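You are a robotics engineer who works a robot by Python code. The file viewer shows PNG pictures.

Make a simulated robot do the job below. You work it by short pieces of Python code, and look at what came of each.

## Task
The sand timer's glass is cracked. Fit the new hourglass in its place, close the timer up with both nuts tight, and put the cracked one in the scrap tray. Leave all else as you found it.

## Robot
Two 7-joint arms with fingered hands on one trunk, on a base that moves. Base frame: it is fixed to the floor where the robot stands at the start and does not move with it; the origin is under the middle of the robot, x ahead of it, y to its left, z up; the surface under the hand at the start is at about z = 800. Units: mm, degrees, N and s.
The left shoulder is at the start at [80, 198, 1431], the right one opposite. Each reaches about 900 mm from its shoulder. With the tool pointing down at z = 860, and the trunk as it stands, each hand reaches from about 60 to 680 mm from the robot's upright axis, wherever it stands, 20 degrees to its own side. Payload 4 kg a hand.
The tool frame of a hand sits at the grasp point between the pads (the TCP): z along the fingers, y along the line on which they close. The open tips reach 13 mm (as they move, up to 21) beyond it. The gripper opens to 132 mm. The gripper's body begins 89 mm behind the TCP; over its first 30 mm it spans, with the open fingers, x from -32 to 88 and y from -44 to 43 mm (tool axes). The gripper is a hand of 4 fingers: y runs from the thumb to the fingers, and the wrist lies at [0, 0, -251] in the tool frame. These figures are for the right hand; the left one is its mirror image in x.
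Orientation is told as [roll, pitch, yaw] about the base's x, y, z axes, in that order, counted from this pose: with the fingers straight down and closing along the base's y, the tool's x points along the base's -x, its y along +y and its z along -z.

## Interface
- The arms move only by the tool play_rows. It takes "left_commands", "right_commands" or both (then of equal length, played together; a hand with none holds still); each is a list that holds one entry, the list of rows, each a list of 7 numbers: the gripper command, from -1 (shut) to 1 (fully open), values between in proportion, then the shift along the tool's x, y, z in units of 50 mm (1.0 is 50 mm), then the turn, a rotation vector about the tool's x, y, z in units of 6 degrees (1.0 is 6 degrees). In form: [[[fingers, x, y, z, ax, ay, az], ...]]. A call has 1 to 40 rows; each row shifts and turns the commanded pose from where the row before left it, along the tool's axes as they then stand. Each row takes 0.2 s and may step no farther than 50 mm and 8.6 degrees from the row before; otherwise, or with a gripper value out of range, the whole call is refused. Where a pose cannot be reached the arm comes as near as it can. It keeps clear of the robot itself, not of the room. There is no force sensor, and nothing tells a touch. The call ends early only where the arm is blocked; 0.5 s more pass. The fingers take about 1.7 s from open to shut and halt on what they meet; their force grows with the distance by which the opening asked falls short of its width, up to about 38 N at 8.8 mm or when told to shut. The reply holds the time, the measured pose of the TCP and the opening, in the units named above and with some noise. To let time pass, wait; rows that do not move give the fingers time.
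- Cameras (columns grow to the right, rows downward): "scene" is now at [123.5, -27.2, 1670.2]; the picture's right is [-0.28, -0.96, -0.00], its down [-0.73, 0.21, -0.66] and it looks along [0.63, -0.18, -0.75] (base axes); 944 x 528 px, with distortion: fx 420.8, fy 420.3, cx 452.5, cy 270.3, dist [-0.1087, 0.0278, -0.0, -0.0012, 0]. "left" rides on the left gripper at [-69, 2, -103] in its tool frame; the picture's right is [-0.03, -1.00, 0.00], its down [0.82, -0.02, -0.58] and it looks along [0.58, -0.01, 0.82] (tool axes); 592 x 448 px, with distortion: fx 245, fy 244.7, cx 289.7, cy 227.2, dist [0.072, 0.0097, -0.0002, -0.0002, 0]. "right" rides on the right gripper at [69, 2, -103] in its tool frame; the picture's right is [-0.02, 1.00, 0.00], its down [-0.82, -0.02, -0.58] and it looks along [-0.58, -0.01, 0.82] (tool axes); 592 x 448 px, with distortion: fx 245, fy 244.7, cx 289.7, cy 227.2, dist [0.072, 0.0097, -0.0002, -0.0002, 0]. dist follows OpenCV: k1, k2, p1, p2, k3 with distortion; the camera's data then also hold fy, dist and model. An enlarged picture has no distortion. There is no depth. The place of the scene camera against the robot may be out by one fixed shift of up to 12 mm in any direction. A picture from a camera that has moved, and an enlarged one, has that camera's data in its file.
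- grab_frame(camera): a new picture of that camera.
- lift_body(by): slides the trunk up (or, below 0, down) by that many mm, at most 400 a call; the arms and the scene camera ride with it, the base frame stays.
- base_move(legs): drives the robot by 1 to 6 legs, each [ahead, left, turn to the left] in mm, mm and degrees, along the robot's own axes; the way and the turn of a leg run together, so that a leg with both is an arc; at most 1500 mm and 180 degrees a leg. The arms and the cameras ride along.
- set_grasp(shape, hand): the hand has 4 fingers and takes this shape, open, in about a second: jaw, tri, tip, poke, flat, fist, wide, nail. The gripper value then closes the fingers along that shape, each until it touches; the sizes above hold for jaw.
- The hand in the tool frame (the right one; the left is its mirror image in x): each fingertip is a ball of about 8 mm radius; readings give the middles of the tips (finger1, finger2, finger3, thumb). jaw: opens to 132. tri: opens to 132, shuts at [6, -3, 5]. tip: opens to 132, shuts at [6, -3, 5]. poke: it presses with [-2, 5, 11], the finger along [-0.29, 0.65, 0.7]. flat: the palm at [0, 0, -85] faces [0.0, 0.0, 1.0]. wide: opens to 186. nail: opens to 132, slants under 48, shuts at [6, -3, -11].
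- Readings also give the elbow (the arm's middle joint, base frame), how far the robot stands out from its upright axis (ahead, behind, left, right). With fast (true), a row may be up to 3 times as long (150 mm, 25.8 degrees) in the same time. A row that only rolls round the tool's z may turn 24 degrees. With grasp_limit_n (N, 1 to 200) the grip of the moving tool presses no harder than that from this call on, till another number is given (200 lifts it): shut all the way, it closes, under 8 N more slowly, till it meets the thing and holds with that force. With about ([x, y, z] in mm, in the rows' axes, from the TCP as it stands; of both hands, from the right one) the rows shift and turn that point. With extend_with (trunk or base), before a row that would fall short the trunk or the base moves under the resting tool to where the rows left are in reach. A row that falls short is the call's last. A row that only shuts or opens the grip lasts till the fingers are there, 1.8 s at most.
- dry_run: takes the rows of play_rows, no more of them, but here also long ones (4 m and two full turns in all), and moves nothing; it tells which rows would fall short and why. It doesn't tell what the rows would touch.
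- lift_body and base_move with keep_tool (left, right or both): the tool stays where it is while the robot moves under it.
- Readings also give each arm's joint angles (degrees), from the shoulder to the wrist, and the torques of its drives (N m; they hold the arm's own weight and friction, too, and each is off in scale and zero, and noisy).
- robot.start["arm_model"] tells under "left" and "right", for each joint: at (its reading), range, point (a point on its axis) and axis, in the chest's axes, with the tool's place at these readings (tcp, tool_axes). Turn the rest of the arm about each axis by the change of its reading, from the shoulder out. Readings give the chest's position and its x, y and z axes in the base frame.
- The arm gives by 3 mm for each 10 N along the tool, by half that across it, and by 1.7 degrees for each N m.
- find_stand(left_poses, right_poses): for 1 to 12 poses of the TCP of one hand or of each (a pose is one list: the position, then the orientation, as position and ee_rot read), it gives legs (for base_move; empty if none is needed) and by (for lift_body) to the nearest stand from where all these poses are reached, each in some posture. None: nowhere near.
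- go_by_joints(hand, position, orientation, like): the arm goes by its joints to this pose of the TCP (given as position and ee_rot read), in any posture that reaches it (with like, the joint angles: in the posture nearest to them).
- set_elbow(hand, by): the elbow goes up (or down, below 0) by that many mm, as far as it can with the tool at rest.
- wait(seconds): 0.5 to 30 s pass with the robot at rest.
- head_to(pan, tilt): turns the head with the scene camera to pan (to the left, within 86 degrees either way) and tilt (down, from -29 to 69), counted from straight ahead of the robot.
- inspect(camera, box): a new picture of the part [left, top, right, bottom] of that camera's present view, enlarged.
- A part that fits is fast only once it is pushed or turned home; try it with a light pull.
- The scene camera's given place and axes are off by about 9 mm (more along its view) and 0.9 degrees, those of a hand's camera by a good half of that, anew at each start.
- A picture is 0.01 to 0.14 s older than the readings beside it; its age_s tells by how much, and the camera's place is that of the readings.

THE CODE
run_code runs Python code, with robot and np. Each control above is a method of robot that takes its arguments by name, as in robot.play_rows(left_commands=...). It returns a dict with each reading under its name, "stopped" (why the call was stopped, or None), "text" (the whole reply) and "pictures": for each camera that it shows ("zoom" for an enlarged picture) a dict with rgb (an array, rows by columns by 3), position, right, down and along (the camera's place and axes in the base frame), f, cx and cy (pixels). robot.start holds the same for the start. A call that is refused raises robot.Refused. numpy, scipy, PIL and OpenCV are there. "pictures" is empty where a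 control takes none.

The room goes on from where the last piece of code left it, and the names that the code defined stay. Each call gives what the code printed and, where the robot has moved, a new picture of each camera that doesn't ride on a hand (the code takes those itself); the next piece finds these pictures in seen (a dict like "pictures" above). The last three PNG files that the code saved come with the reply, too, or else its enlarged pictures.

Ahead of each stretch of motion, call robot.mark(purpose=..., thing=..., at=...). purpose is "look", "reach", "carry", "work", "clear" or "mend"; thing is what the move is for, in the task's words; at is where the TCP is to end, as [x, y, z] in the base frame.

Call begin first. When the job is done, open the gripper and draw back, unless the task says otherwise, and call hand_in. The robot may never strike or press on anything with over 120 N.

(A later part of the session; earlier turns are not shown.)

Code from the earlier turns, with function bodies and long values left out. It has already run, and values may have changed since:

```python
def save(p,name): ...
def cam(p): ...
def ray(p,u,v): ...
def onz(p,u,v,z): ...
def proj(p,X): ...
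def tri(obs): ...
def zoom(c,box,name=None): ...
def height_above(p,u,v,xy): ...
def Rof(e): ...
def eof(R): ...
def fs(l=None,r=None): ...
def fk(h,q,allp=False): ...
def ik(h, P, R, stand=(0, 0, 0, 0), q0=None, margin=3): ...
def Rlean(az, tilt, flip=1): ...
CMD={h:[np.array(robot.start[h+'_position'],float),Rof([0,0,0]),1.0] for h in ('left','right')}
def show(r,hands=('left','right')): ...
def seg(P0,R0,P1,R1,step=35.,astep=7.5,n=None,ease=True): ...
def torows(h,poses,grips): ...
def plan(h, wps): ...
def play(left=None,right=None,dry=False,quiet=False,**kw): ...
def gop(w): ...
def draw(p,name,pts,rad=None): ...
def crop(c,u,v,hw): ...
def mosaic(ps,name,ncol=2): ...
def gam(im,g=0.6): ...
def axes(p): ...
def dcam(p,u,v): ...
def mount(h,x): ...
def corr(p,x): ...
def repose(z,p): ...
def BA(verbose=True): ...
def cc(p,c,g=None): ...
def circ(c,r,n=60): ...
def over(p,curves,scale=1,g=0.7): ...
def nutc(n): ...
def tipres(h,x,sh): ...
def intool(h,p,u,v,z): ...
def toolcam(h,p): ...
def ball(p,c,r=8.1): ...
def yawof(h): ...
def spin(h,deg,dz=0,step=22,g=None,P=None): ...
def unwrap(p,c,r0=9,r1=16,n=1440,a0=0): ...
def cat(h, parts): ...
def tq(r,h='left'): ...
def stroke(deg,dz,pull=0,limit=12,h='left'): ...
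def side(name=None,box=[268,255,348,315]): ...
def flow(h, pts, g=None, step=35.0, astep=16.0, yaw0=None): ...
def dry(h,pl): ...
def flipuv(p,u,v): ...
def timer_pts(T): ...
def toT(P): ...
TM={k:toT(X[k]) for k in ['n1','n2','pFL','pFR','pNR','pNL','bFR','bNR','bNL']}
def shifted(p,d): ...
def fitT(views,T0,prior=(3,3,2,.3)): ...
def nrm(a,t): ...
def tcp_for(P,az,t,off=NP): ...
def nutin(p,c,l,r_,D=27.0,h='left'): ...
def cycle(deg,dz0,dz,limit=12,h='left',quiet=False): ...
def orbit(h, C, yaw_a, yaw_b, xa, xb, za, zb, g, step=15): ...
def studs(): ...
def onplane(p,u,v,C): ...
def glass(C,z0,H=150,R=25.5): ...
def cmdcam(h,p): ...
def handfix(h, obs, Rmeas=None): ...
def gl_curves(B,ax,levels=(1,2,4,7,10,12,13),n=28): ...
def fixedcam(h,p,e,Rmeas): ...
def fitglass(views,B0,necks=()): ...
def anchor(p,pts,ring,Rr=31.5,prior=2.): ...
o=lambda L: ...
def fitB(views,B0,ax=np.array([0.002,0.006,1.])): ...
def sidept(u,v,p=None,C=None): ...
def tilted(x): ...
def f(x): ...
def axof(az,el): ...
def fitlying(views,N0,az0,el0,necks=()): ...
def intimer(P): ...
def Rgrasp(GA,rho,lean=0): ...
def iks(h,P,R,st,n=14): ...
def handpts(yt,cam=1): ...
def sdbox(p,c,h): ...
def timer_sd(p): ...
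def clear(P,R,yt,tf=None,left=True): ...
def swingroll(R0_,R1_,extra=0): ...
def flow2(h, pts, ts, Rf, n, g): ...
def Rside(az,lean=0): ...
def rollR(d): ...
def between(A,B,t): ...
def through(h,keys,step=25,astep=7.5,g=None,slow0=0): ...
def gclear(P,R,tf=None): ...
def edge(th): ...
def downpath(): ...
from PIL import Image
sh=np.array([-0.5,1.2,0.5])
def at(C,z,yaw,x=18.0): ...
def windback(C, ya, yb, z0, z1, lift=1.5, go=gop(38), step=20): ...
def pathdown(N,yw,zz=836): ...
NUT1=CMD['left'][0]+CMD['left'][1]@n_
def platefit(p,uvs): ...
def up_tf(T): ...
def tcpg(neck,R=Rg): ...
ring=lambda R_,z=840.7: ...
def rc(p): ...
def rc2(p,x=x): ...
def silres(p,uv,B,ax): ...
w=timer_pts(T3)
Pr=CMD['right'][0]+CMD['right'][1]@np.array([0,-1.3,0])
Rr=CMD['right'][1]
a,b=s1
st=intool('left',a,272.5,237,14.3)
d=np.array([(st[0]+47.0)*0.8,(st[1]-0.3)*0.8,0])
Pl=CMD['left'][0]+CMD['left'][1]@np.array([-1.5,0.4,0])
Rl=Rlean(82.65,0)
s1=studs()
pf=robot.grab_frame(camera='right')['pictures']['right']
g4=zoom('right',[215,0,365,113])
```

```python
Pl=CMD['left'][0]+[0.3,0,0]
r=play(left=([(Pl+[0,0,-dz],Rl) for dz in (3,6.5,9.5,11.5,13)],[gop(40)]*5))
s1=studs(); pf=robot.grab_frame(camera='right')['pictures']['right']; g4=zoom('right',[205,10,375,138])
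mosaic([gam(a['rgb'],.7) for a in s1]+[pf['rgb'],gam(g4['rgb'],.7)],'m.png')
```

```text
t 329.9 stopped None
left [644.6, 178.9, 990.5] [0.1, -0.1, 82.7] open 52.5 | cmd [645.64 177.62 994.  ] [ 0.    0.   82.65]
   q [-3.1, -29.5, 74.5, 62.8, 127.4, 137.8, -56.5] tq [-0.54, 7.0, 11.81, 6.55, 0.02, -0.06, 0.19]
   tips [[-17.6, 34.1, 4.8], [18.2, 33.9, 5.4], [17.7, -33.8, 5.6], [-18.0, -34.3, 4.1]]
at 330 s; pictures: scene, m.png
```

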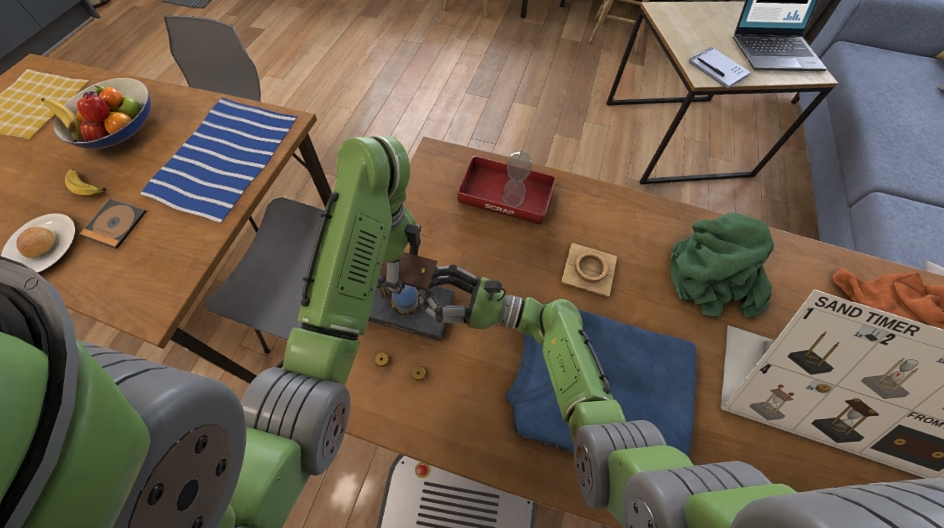

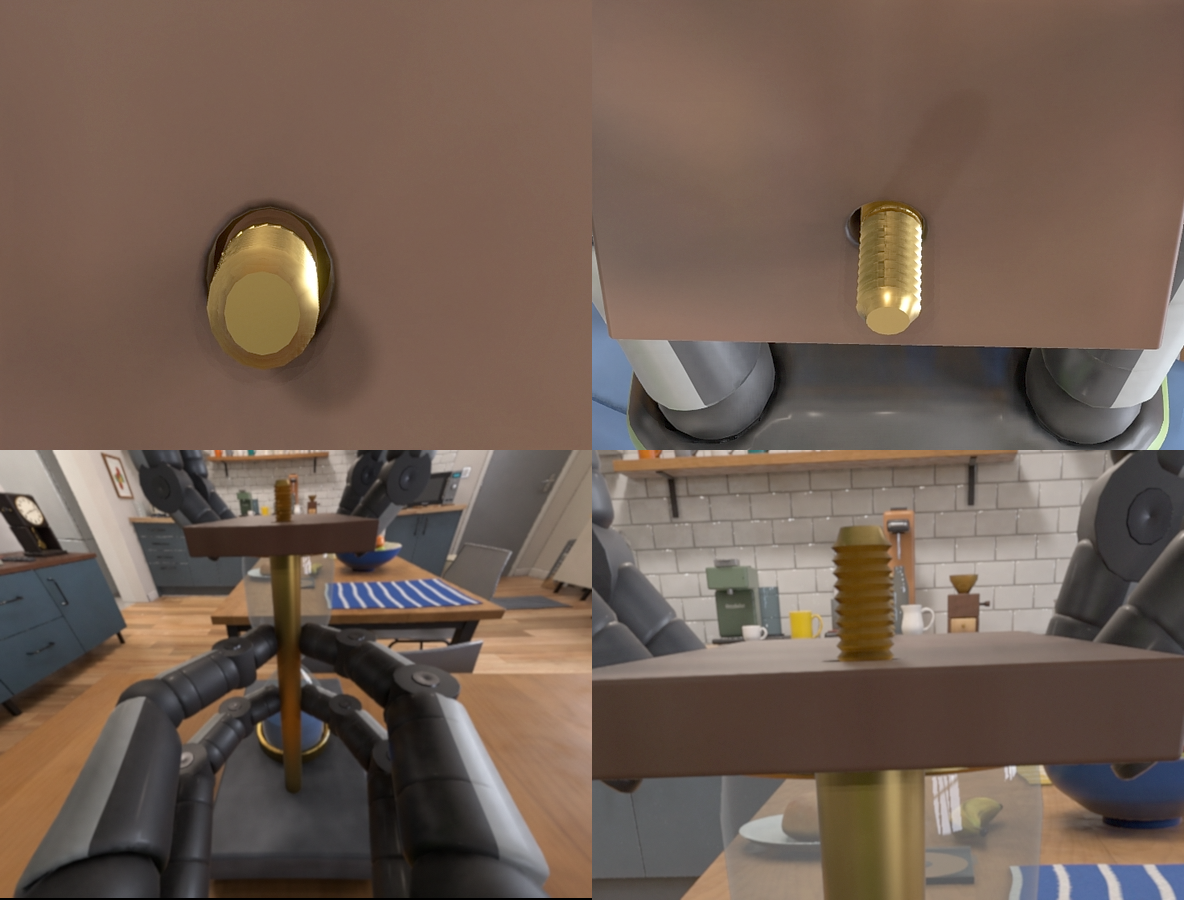

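```python
S1c=CMD['left'][0]+CMD['left'][1]@intool('left',s1[0],262,313,-10.7); S2c=CMD['left'][0]+CMD['left'][1]@intool('left',s1[1],296,320,-10.7); print(S1c,S2c)
P0=CMD['left'][0].copy(); R0=CMD['left'][1].copy()
Pn=at(NUT1,NUT1[2]+20,180)
pts=[(P0[0],P0[1],P0[2]+22,82.65),(P0[0]-12,P0[1]+2,P0[2]+44,86),(590,186,1044,104),(545,192,1005,130),(512,200,900,168),(Pn[0],Pn[1],Pn[2],180)]
po,gr=flow('left',pts,yaw0=82.65,step=30,astep=6.5)
gr=[gop(72) if (p[0][0]>610) else gop(38) for p in po]
pl=([(P0,R0)]+po,[gop(72)]+gr)
rows=np.array(torows('left',*pl)); print(np.linalg.norm(rows[:,1:4],axis=1).max()*50,np.linalg.norm(rows[:,4:],axis=1).max()*6)
if dry('left',pl):
    robot.mark(purpose='reach',thing='left nut',at=[float(a) for a in at(NUT1,NUT1[2]+3.5,180)])
    r=play(left=pl)
    pz=zoom('left',[190,130,390,281]); g4=zoom('right',[205,10,375,138]); ps=zoom('scene',[345,235,475,390])
    mosaic([gam(pz['rgb'],.7),gam(g4['rgb'],.7)],'m.png'); Image.fromarray(gam(ps['rgb'],.7)).save('s.png')
```

```text
[ 651.42  224.13 1004.7 ] [ 639.84  128.81 1004.7 ]
30.029750566502862 6.646972841633101
19 every row is in reach
t 334.9 stopped None
left [501.9, 207.6, 833.6] [-0.2, -0.4, -179.8] open 37.6 | cmd [503.86 204.84 835.06] [  0.   0. 180.]
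   q [2.4, -33.0, 23.6, 101.3, 142.9, 112.6, 51.0] tq [0.22, 0.72, 6.66, 6.79, 0.1, -0.07, 0.1]
   tips [[-17.9, 26.3, 4.5], [17.6, 27.8, 4.7], [17.7, -26.5, 5.1], [-18.3, -27.1, 4.6]]
at 335 s; pictures: scene, m.png, s.png
```

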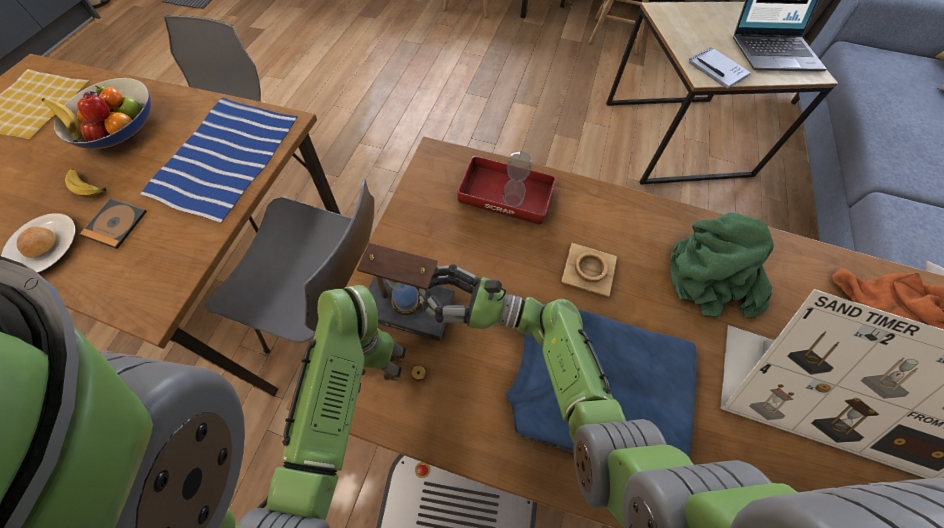

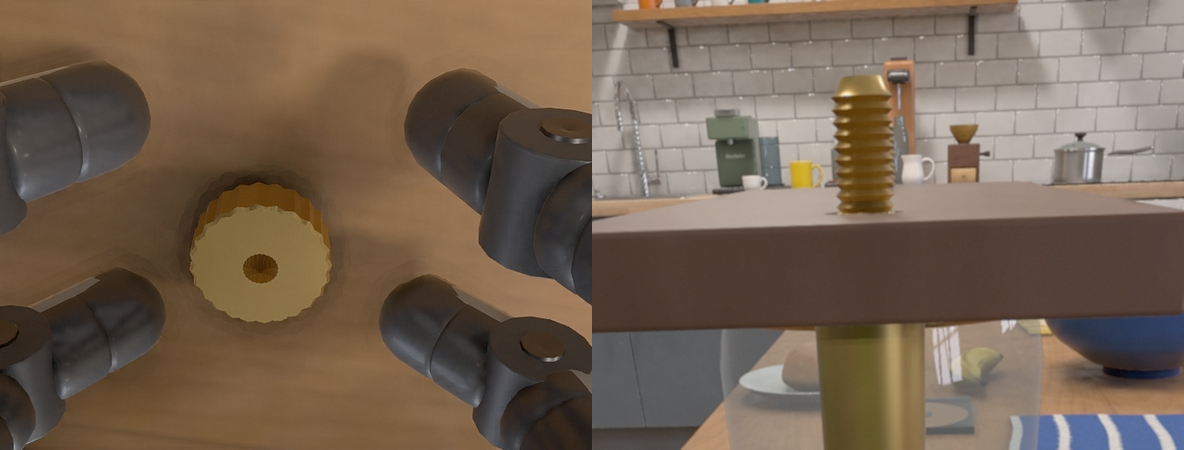

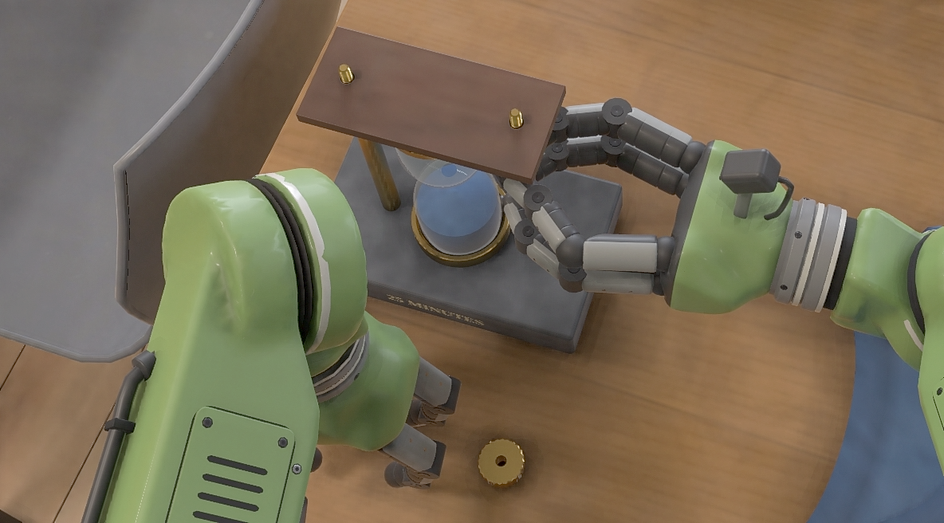

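```python
print(nutin(pz,(261,268.5),(190,262),(332,270)))
P=np.array([504.,204.7,818.5])
r=play(left=[dict(P=P+[0,0,7],n=1),dict(P=P+[0,0,2],n=1),dict(P=P,n=1)])
pz=zoom('left',[190,130,390,281]); Image.fromarray(gam(pz['rgb'],.7)).save('l.png')
```

```text
[17.83  2.67 20.36]
t 335.9 stopped None
left [502.1, 205.9, 817.2] [-0.2, -0.2, -179.8] open 37.6 | cmd [504.  204.7 818.5] [  0.   0. 180.]
   q [2.1, -31.6, 21.5, 99.3, 144.9, 108.7, 53.2] tq [0.32, 0.77, 6.39, 6.82, 0.03, -0.1, 0.11]
   tips [[-17.9, 26.3, 4.5], [17.6, 27.8, 4.7], [17.7, -26.5, 5.1], [-18.3, -27.1, 4.6]]
at 336 s; pictures: scene, l.png
```

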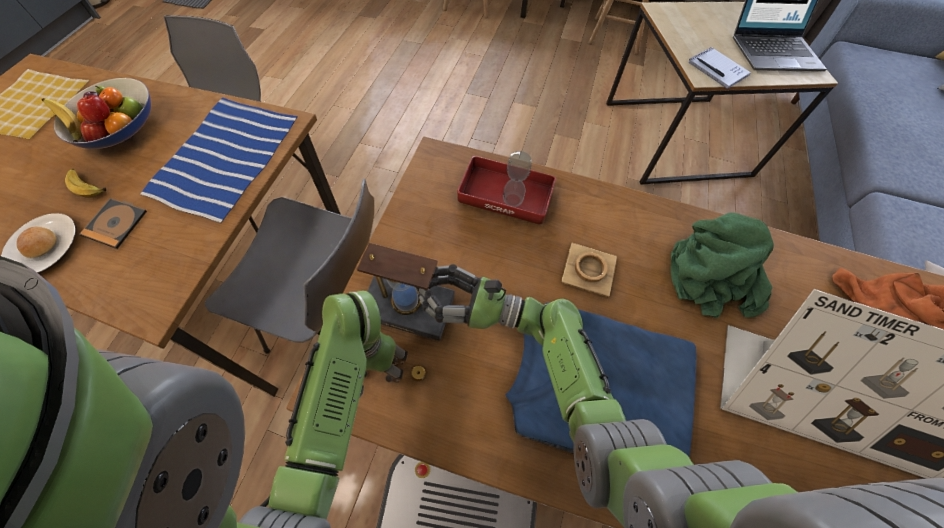

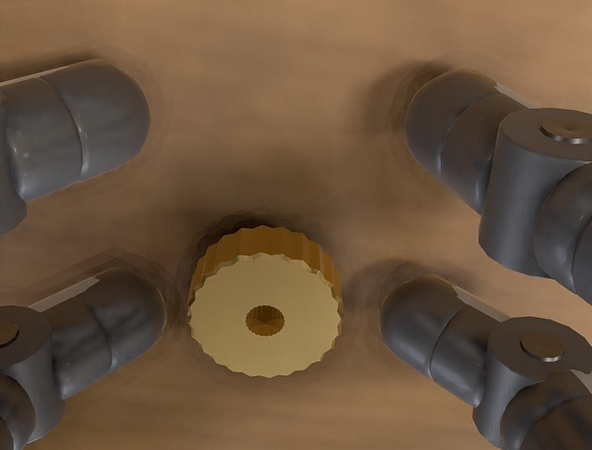

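```python
print(nutin(pz,(265,320.5),(187,313),(343,323)))
P=CMD['left'][0]+CMD['left'][1]@np.array([-0.3,1.0,1.6])
r=play(left=[dict(P=P,n=1),dict(g=gop(10),n=1),dict(P=P+[0,0,5],n=1),dict(P=P+[0,0,13],n=1)],grasp_limit_n=14)
pz=zoom('left',[190,130,390,281]); Image.fromarray(gam(pz['rgb'],.7)).save('l.png')
```

```text
[18.11  1.4   4.62]
t 342.0 stopped None
left [501.7, 206.0, 827.0] [-0.2, -0.2, -179.8] open 19.6 | cmd [503.7 203.7 829.9] [  0.   0. 180.]
   q [1.7, -32.6, 22.7, 100.7, 143.7, 111.0, 52.4] tq [-0.07, 1.57, 6.65, 6.49, -0.12, 0.11, 0.22]
   tips [[-18.3, 3.5, -1.3], [18.1, 18.5, 4.6], [17.8, -18.1, 5.8], [-17.3, -7.5, 0.9]]
at 342 s; pictures: scene, l.png
```

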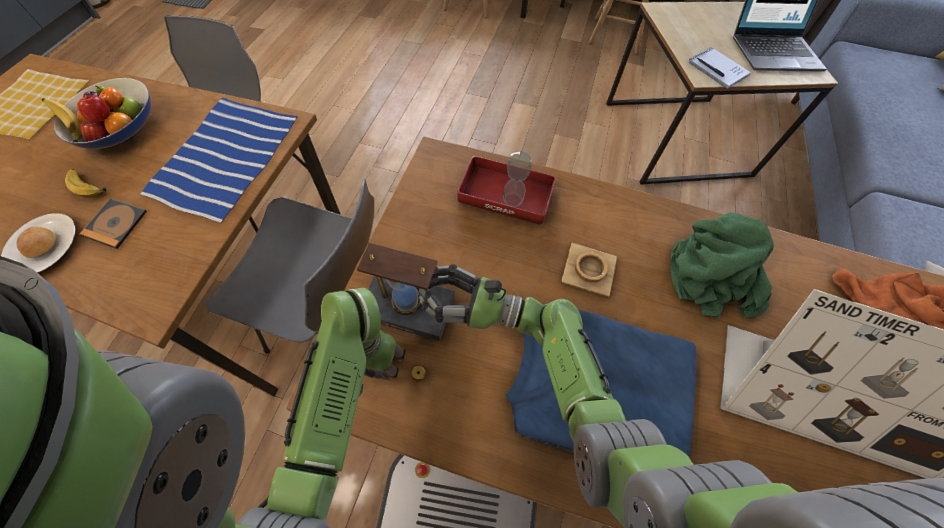

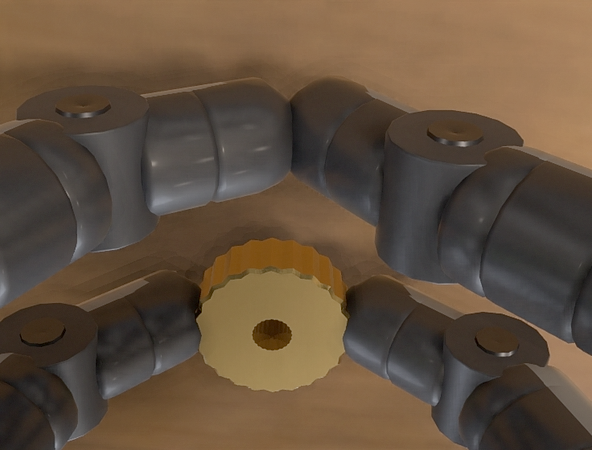

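```python
NH=nutin(pz,(272,334),(194,327),(351,337)); print(NH)
C1=np.array([650.6,225.8])
def atn(C,z,yaw,n): return np.r_[C[:2],z]-Rlean(yaw,0)@np.array([n[0],n[1],0])
Pe=atn(C1,1026.5,314,NH); P0=CMD['left'][0]
pts=[(508,201,880,190),(540,192,995,228),(590,196,1046,268),(645,210,1046,304),(Pe[0],Pe[1],Pe[2],314)]
pl=flow('left',pts,yaw0=180,step=30,astep=7)
rows=np.array(torows('left',*pl)); print(np.linalg.norm(rows[:,1:4],axis=1).max()*50,np.linalg.norm(rows[:,4:],axis=1).max()*6)
if dry('left',pl):
    robot.mark(purpose='carry',thing='left nut',at=[float(a) for a in Pe+[0,0,-12]])
    r=play(left=pl)
    pz=zoom('left',[215,155,355,261]); g4=zoom('right',[240,5,330,73]); ps=zoom('scene',[355,235,405,275])
    mosaic([gam(pz['rgb'],.6),gam(g4['rgb'],.7)],'m.png'); Image.fromarray(gam(ps['rgb'],.7)).save('s.png')
```

```text
[19.4   0.12  2.54]
28.94748022291666 6.980483728850645
21 every row is in reach
t 349.2 stopped None
left [662.5, 212.6, 1023.7] [0.0, 0.1, -45.9] open 19.6 | cmd [ 663.99  211.76 1026.5 ] [  0.   0. -46.]
   q [2.2, -20.7, 67.7, 67.9, 115.2, 153.2, 157.3] tq [0.22, 8.62, 12.0, 6.33, -0.1, 0.13, 0.12]
   tips [[-18.3, 3.5, -1.3], [18.1, 18.5, 4.6], [17.8, -18.1, 5.8], [-17.3, -7.5, 0.9]]
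at 350 s; pictures: scene, m.png, s.png
```

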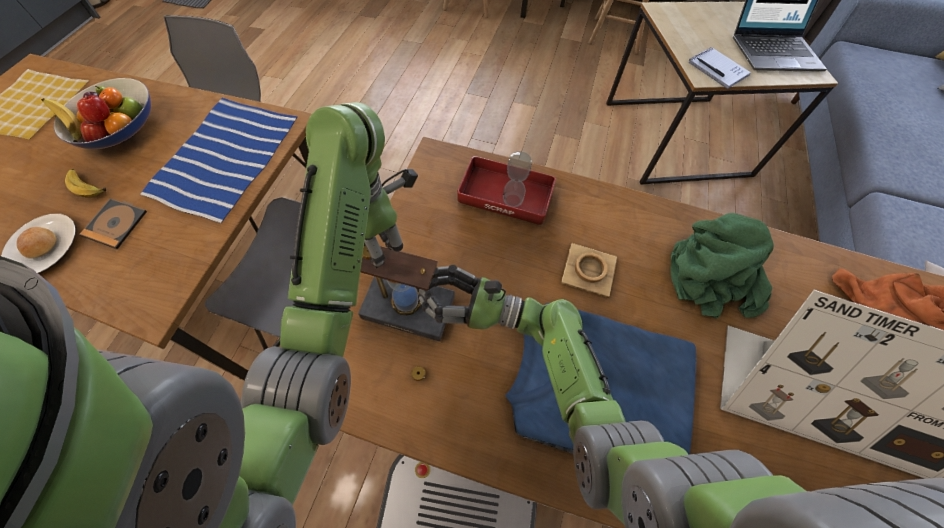

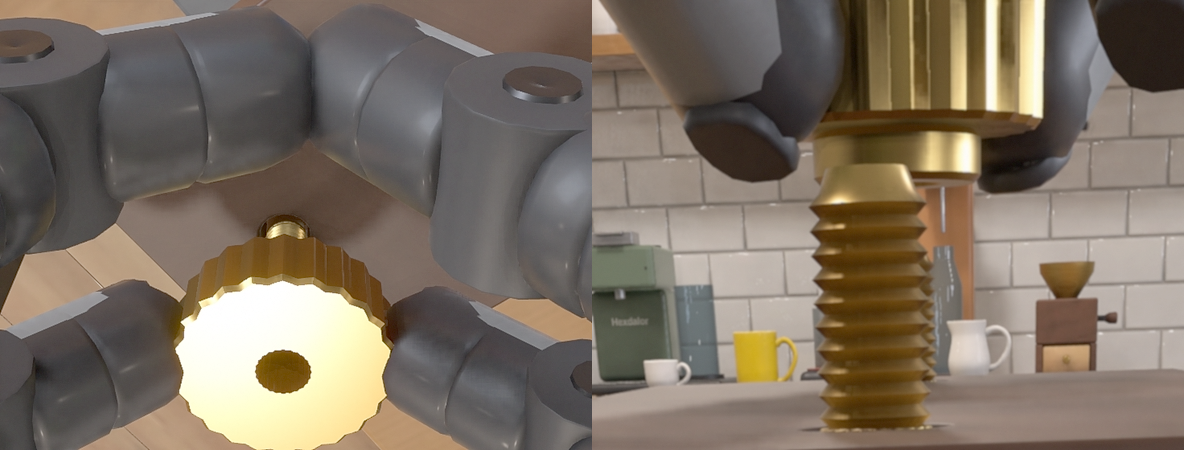

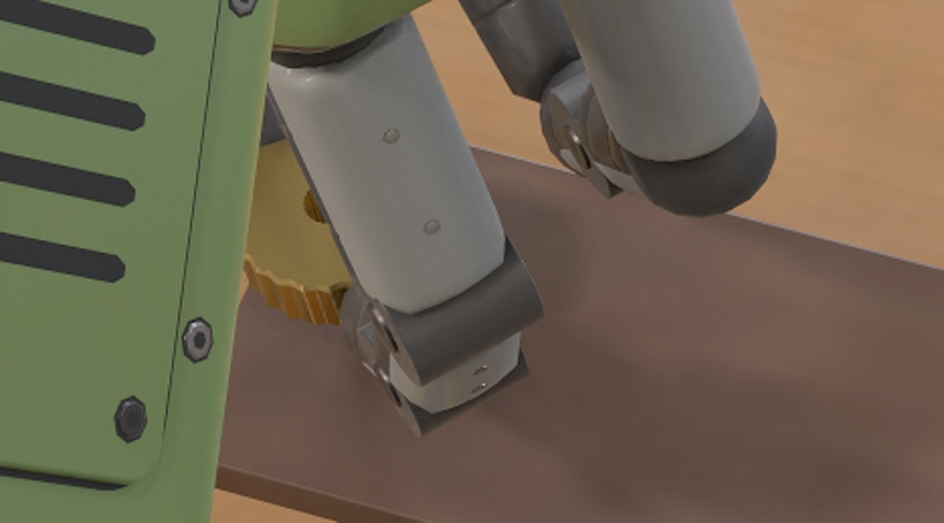

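```python
pq=zoom('left',[262,190,302,220]); Image.fromarray(gam(pq['rgb'],.6)).save('l.png')
for z in (33.5,34.5,35.5): print(z,intool('left',pz,286.5,232.5,z),intool('left',pz,286,214,z))
print(nutin(pz,(283.5,372),(173,361),(394,376)))
```

```text
33.5 [18.75  0.35 33.5 ] [15.65  0.45 33.5 ]
34.5 [19.36  0.37 34.5 ] [16.24  0.47 34.5 ]
35.5 [19.96  0.38 35.5 ] [16.82  0.49 35.5 ]
[20.25  0.04  3.27]
at 352 s; pictures: l.png
```

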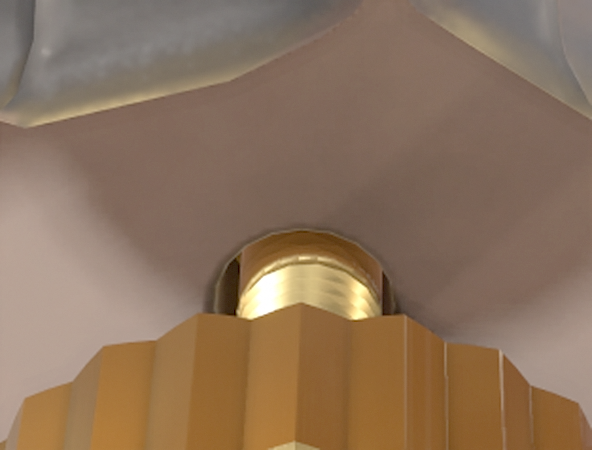

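```python
e=intool('left',pq,311,256,35.2); print(e,'stud centre',e[0]+3,intool('left',pq,311.5,290,34)[1])
nh=intool('left',pz,283.5,372,2.9); print('nut',nh)
d=np.array([e[0]+3-nh[0],intool('left',pq,311.5,290,34)[1]-nh[1],0]); print('offset',d, CMD['left'][1]@d)
```

```text
[17.73  0.33 35.2 ] stud centre 20.733603313037072 0.27353487103243723
nut [19.95  0.03  2.9 ]
offset [0.78 0.24 0.  ] [-0.37  0.73  0.  ]
at 352 s; pictures: none, as the robot has not moved
```

```python
P=CMD['left'][0]+CMD['left'][1]@np.array([0.5,0.15,0]); R=CMD['left'][1]
r=play(left=([(P+[0,0,-dz],R) for dz in (2.5,5.5,8,10.5)],[gop(10)]*4))
pz=zoom('left',[215,175,355,281]); g4=zoom('right',[240,5,330,73])
mosaic([gam(pz['rgb'],.6),gam(g4['rgb'],.7)],'m.png')
```

```text
t 355.0 stopped None
left [662.9, 213.0, 1013.4] [-0.1, 0.2, -45.9] open 19.6 | cmd [ 663.75  212.23 1016.  ] [  0.   0. -46.]
   q [2.2, -19.8, 64.9, 69.1, 116.7, 151.6, 158.7] tq [-0.24, 8.44, 11.78, 7.03, 0.11, -0.09, 0.19]
   tips [[-18.3, 3.5, -1.3], [18.1, 18.5, 4.6], [17.8, -18.1, 5.8], [-17.3, -7.5, 0.9]]
at 355 s; pictures: scene, m.png
```

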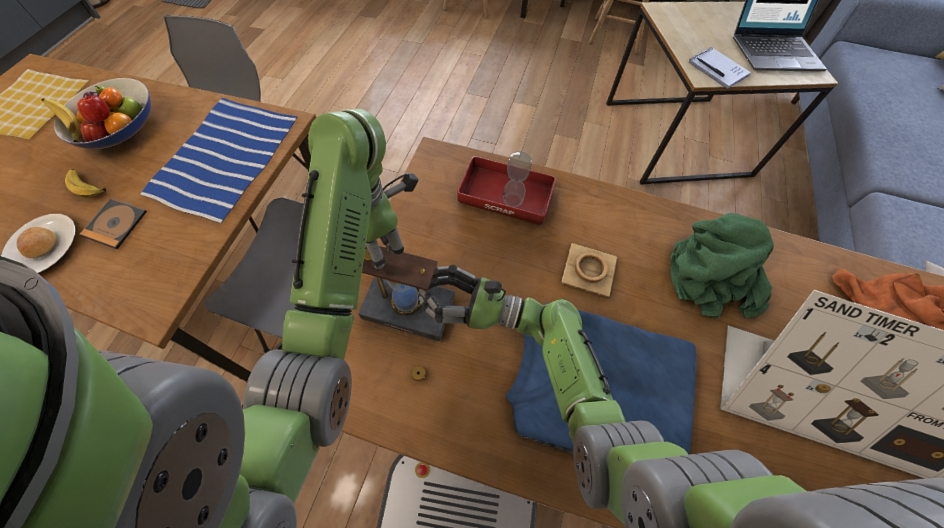

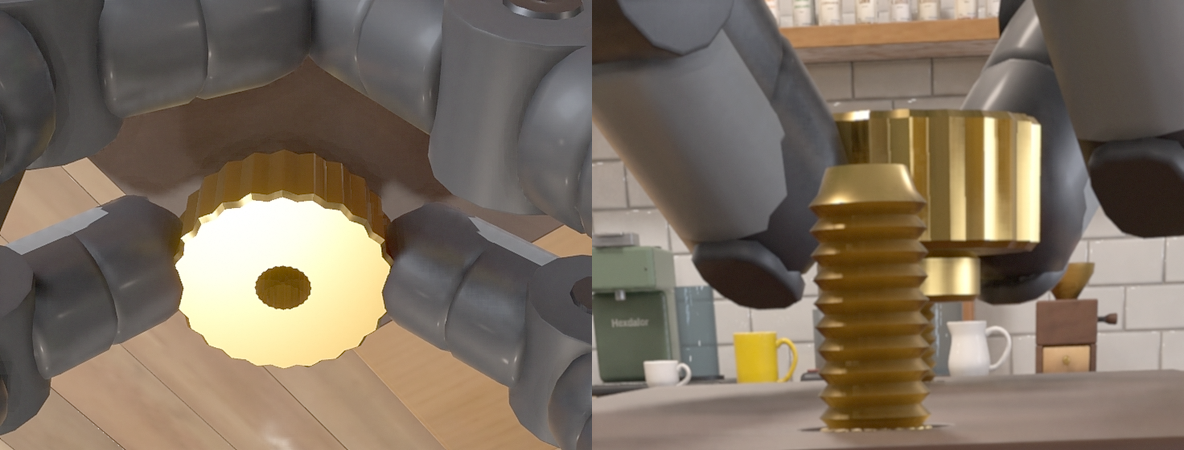

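```python
P=CMD['left'][0].copy(); R=CMD['left'][1]
C1=(P+R@np.array([19.8,0,0]))[:2]; print(C1)
po,gr=orbit('left',C1,314,-6,19.8,19.8,P[2]-4.0,P[2]-5.0,gop(10),step=14)
pl=([(P+[0,0,-2],R),(P+[0,0,-3.5],R),(P+[0,0,-4],R)]+po,[gop(10)]*3+gr)
robot.mark(purpose='work',thing='left nut',at=[float(a) for a in po[-1][0]])
r=play(left=pl,fast=True)
pz=zoom('left',[190,130,390,281]); g4=zoom('right',[240,5,330,73])
mosaic([gam(pz['rgb'],.6),gam(g4['rgb'],.7)],'m.png')
```

```text
[649.99 226.47]
t 361.4 stopped None
left [668.0, 225.4, 1009.7] [0.0, 0.2, -5.9] open 20.0 | cmd [ 669.69  224.4  1011.  ] [ 0.  0. -6.]
   q [4.0, -27.1, 84.6, 48.1, 130.3, 133.8, -149.3] tq [0.11, 7.95, 12.71, 6.64, 0.01, 0.18, 0.05]
   tips [[-18.3, 3.5, -1.3], [18.8, 17.4, 4.0], [17.9, -19.2, 4.1], [-17.3, -7.5, 0.9]]
at 362 s; pictures: scene, m.png
```

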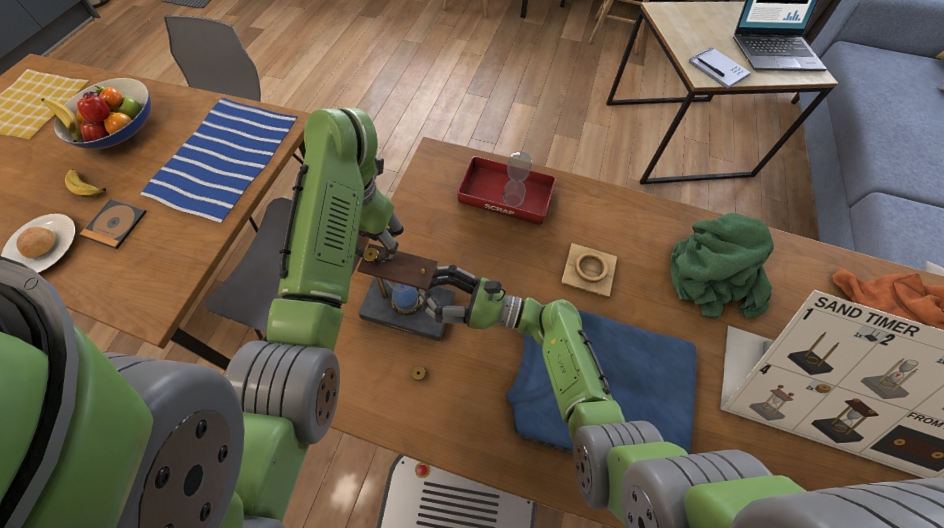

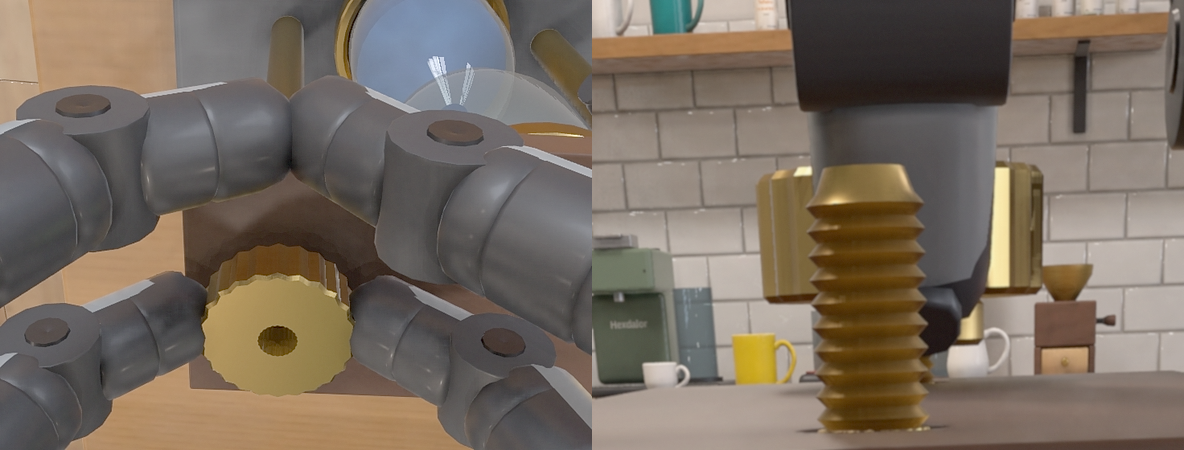

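```python
print(nutin(pz,(277,341),(197,333),(357,345)))
P0,R0,_=CMD['left']
def windback(C,ya,yb,z1,lift=2.0,go=gop(38),step=20,x=18):
    P0,R0,_=CMD['left']; xa=float((R0.T@(np.r_[C[:2],P0[2]]-P0))[0])
    po,gr=orbit('left',C,ya,yb,xa,x,z1,z1,go,step=step); n=len(po)
    po=[(p+[0,0,lift*min(1,(n-1-i)/2)],R) for i,(p,R) in enumerate(po)]
    return [(P0.copy(),R0.copy())]+po,[go]*(n+1)
pl=windback(C1,-6,314,1014.3)
r=play(left=pl,fast=True)
pz=zoom('left',[190,130,390,281]); g4=zoom('right',[240,5,330,73])
mosaic([gam(pz['rgb'],.6),gam(g4['rgb'],.7)],'m.png')
```

```text
[18.74 -0.78 -0.13]
t 368.6 stopped None
left [660.1, 214.3, 1011.7] [0.0, 0.3, -45.7] open 37.4 | cmd [ 662.5   213.52 1014.3 ] [  0.   0. -46.]
   q [2.5, -16.9, 58.4, 74.4, 112.0, 156.9, 154.0] tq [-0.2, 7.58, 11.64, 6.56, 0.18, -0.05, 0.08]
   tips [[-18.4, 27.2, 5.2], [17.7, 27.5, 3.7], [18.0, -26.9, 3.9], [-18.3, -27.4, 6.1]]
at 369 s; pictures: scene, m.png
```

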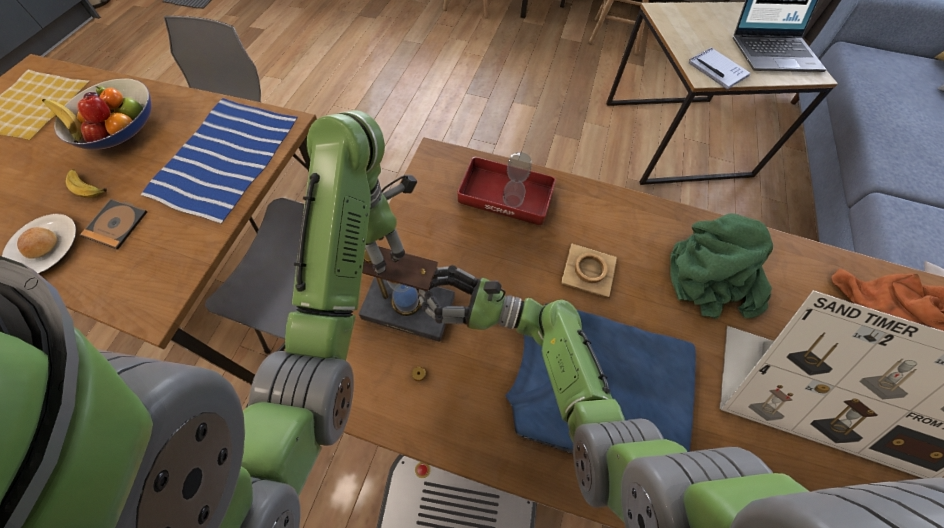

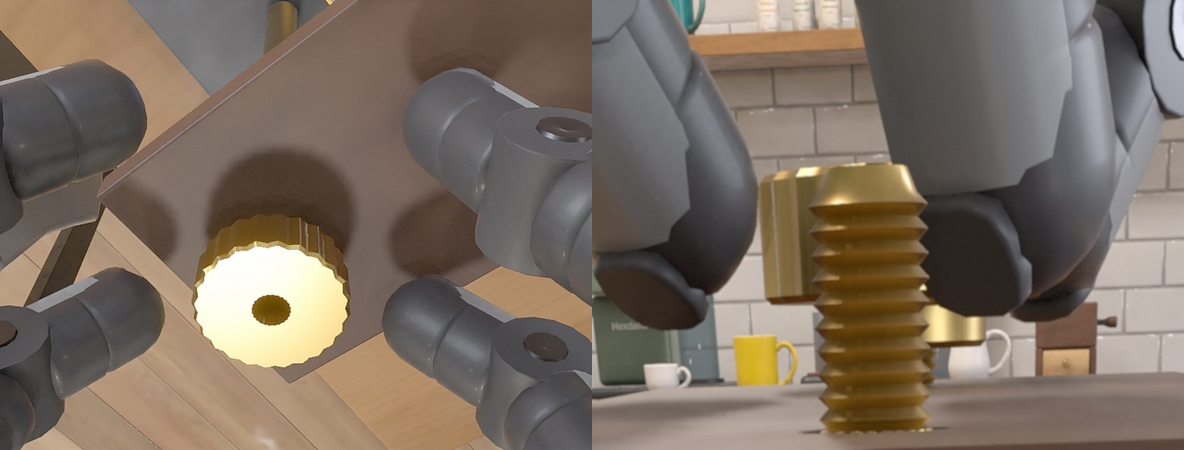

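```python
print(nutin(pz,(271.5,309.5),(193,301),(350,313)))
def stroke2(C,ya,yb,z0,dz,g=gop(10),x=18,step=14,pre=(0,0,0),**kw):
    R0=CMD['left'][1]; P=at(C,z0,ya,x)+R0@np.array(pre,float)
    po,gr=orbit('left',C,ya,yb,x,x,z0,z0+dz,g,step=step)
    return play(left=([(P,R0),(P,R0)]+po,[CMD['left'][2],g]+gr),fast=True,**kw)
r=stroke2(C1,314,-6,1013.6,-1.2,pre=(-0.6,0,0))
pz=zoom('left',[190,130,390,281]); g4=zoom('right',[240,5,330,73])
pl=windback(C1+[0.3,0],-6,314,1013.0)
r=play(left=pl,fast=True)
pz2=zoom('left',[190,130,390,281]); g5=zoom('right',[240,5,330,73])
mosaic([gam(pz['rgb'],.6),gam(g4['rgb'],.7),gam(pz2['rgb'],.6),gam(g5['rgb'],.7)],'m.png')
```

```text
[15.93  0.3   4.93]
t 374.9 stopped None
left [666.2, 224.6, 1010.9] [0.3, 0.2, -6.0] open 13.8 | cmd [ 667.9   224.59 1012.4 ] [ 0.  0. -6.]
   q [3.8, -29.2, 88.1, 45.2, 131.9, 131.1, -147.5] tq [0.56, 5.94, 11.81, 5.48, -0.6, -0.06, 0.1]
   tips [[-17.7, 5.6, 1.0], [18.0, 16.8, 5.1], [18.0, -18.5, 4.4], [-18.2, -6.2, 1.3]]
t 380.1 stopped None
left [661.6, 215.2, 1010.3] [-0.2, 0.2, -45.9] open 37.9 | cmd [ 662.8   213.52 1013.  ] [  0.   0. -46.]
   q [2.3, -15.1, 54.8, 76.5, 111.5, 157.6, 153.3] tq [-0.12, 8.62, 11.02, 6.12, 0.07, -0.03, 0.17]
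   tips [[-17.4, 27.1, 5.1], [17.7, 26.5, 4.5], [17.7, -27.6, 4.6], [-18.7, -26.7, 4.8]]
at 380 s; pictures: scene, m.png
```

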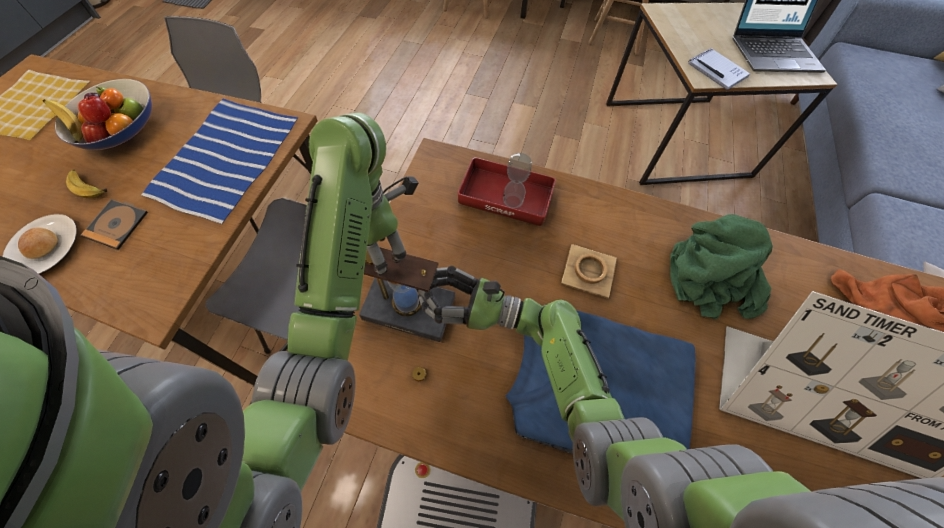

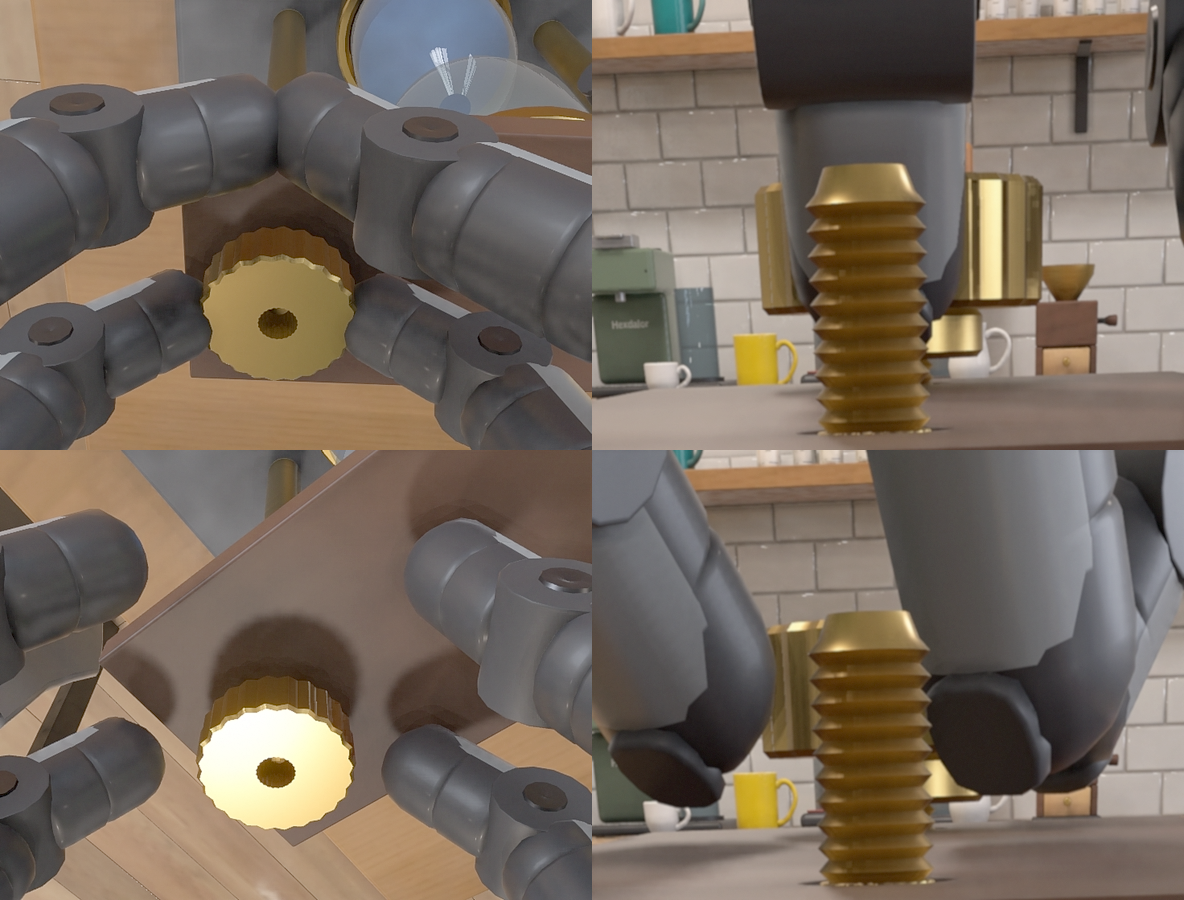

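```python
print(nutin(pz2,(275.5,321.5),(197,313),(354,325)))
C1=C1+[0.3,0]
r=stroke2(C1,314,-6,1013.0,-1.1)
pz=zoom('left',[190,130,390,281]); g4=zoom('right',[240,5,330,73])
pl=windback(C1,-6,314,1012.6)
r=play(left=pl,fast=True)
pz2=zoom('left',[190,130,390,281]); g5=zoom('right',[240,5,330,73])
mosaic([gam(pz['rgb'],.6),gam(g4['rgb'],.7),gam(pz2['rgb'],.6),gam(g5['rgb'],.7)],'m.png')
```

```text
[17.56 -0.44  3.7 ]
t 390.3 stopped None
left [666.1, 225.4, 1009.0] [-0.1, -0.1, -5.8] open 19.3 | cmd [ 668.2   224.59 1011.9 ] [ 0.  0. -6.]
   q [3.9, -29.0, 87.0, 46.7, 131.8, 131.8, -147.7] tq [1.41, 8.55, 13.46, 7.99, -1.0, -0.92, 0.12]
   tips [[-18.0, 5.0, -0.8], [18.0, 17.4, 4.3], [18.2, -20.1, 4.3], [-18.7, -8.4, 1.0]]
t 395.3 stopped None
left [660.4, 214.3, 1011.2] [0.1, 0.1, -45.4] open 37.6 | cmd [ 662.8   213.52 1012.6 ] [  0.   0. -46.]
   q [2.1, -17.0, 57.8, 75.1, 112.9, 155.7, 155.7] tq [-0.51, 8.11, 11.26, 6.88, 0.19, -0.16, 0.14]
   tips [[-18.3, 26.1, 5.5], [17.4, 26.8, 5.6], [17.7, -28.8, 5.8], [-18.2, -27.8, 5.0]]
at 395 s; pictures: scene, m.png
```

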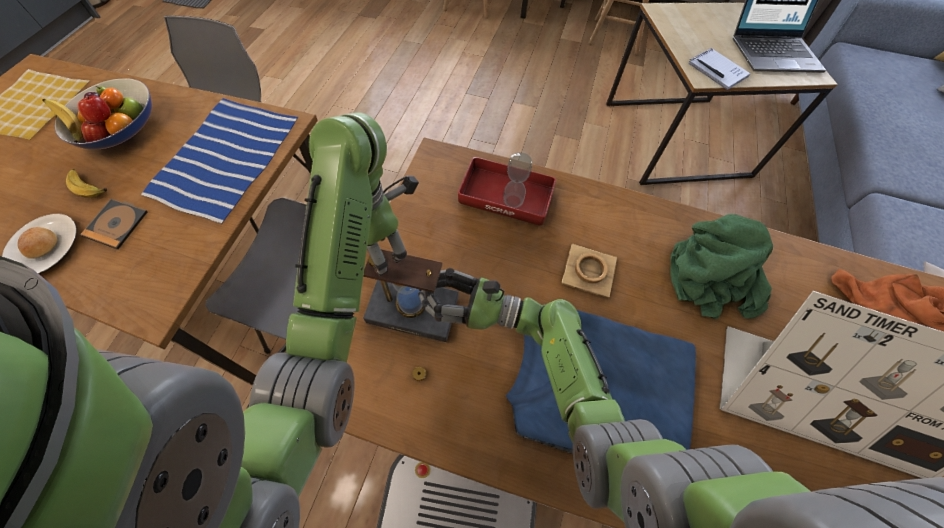

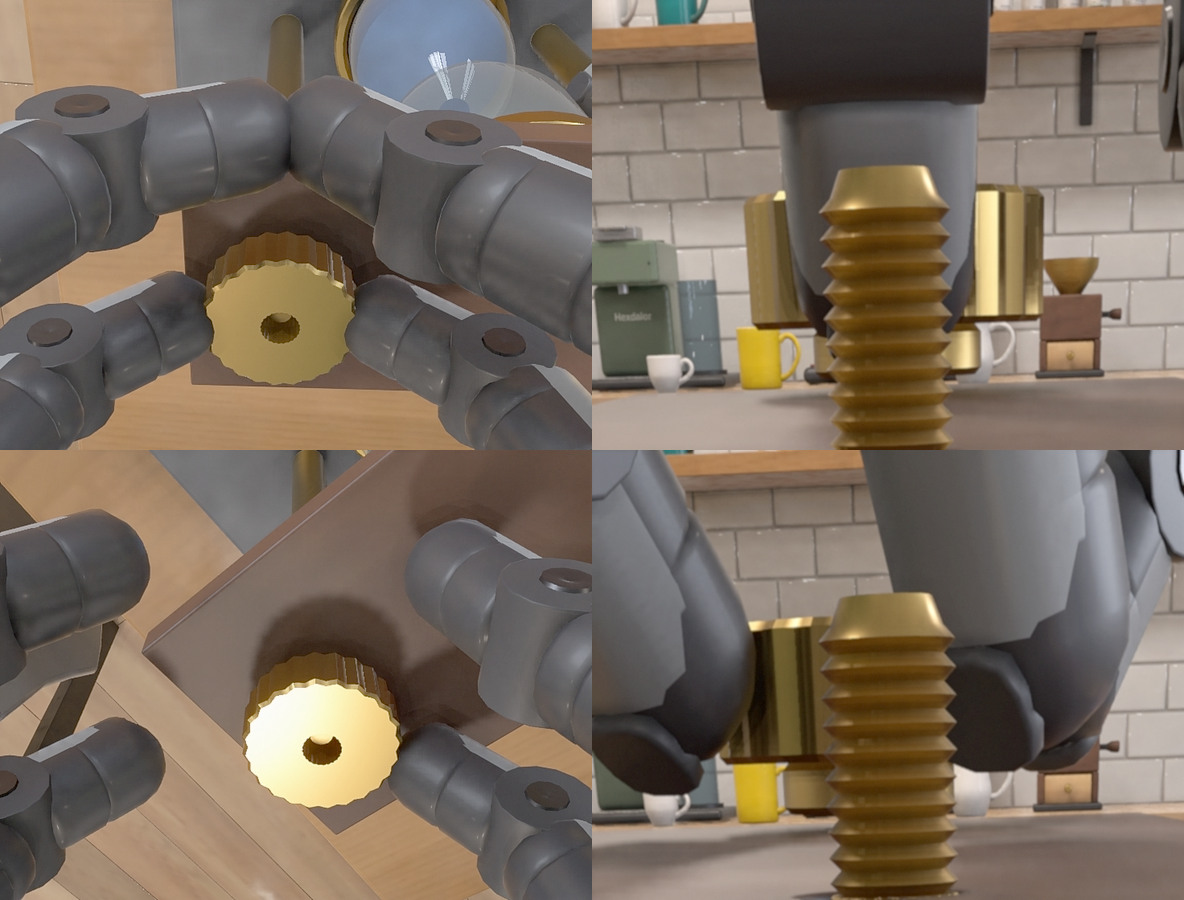

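```python
print(r['text'])
pf=robot.grab_frame(camera='right')['pictures']['right']; pl_=robot.grab_frame(camera='left')['pictures']['left']
ps=zoom('scene',[355,245,485,350])
mosaic([pf['rgb'],pl_['rgb']],'m.png'); Image.fromarray(gam(ps['rgb'],.7)).save('s.png')
psc=shifted(cc(ps,'scene'),sh+[-1.37,-0.46,1.2])
for k in TM: print(k,np.round(proj(psc,w(TM[k])),1))
```

```text
time_s: 395.3
left_position: [660.4, 214.3, 1011.2]
left_ee_rot: [0.1, 0.1, -45.4]
left_opening: 37.6
left_shape: tri
left_fingertips: [[-18.3, 26.1, 5.5], [17.4, 26.8, 5.6], [17.7, -28.8, 5.8], [-18.2, -27.8, 5.0]]
left_joint angles: [2.1, -17.0, 57.8, 75.1, 112.9, 155.7, 155.7]
left_joint torques: [-0.51, 8.11, 11.26, 6.88, 0.19, -0.16, 0.14]
left_elbow: [368.6, 200.0, 1162.8]
right_position: [638.8, 133.6, 928.0]
right_ee_rot: [171.7, 88.6, 75.3]
right_opening: 0.3
right_shape: jaw
right_fingertips: [[18.0, -0.4, 2.1], [-17.7, 4.0, 2.7], [-17.9, -4.5, 3.8], [17.2, -2.5, 2.0]]
right_joint angles: [-13.6, 13.1, -8.2, 56.5, 126.7, -87.2, -5.3]
right_joint torques: [3.12, 7.99, 6.55, 4.75, 1.2, 0.07, -0.09]
right_elbow: [363.6, -177.6, 1102.0]
left joints allow a turn about the tool's z of: [350.0, -20.0]
trunk travel left (down, up): [-837.0, 3.0]
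robot x, y, heading: [202.2, 0.0, -0.1]
stands out: [536.0, 275.0, 280.0, 276.0]
chest position: [202.9, 2.1, 1429.3]
chest axes: [[1.0, -0.0012, -0.0017], [0.0012, 1.0, -0.0023], [0.0017, 0.0023, 1.0]]
head pan, tilt: [10.0, 62.1]
n1 [234.1  51.6]
n2 [487.8 117.5]
pFL [225.3  -3.8]
pFR [562.6  82.5]
pNR [515.4 219.3]
pNL [166.1 126.1]
bFR [646.7 227.9]
bNR [572.4 455.9]
bNL [169.1 341.6]
t1 [235.6  55.7]
t2 [488.4 121.6]
bFL [262.5 125.9]
f1 [306.5 255.4]
f2 [517.1 313.1]
at 395 s; pictures: m.png, s.png
```

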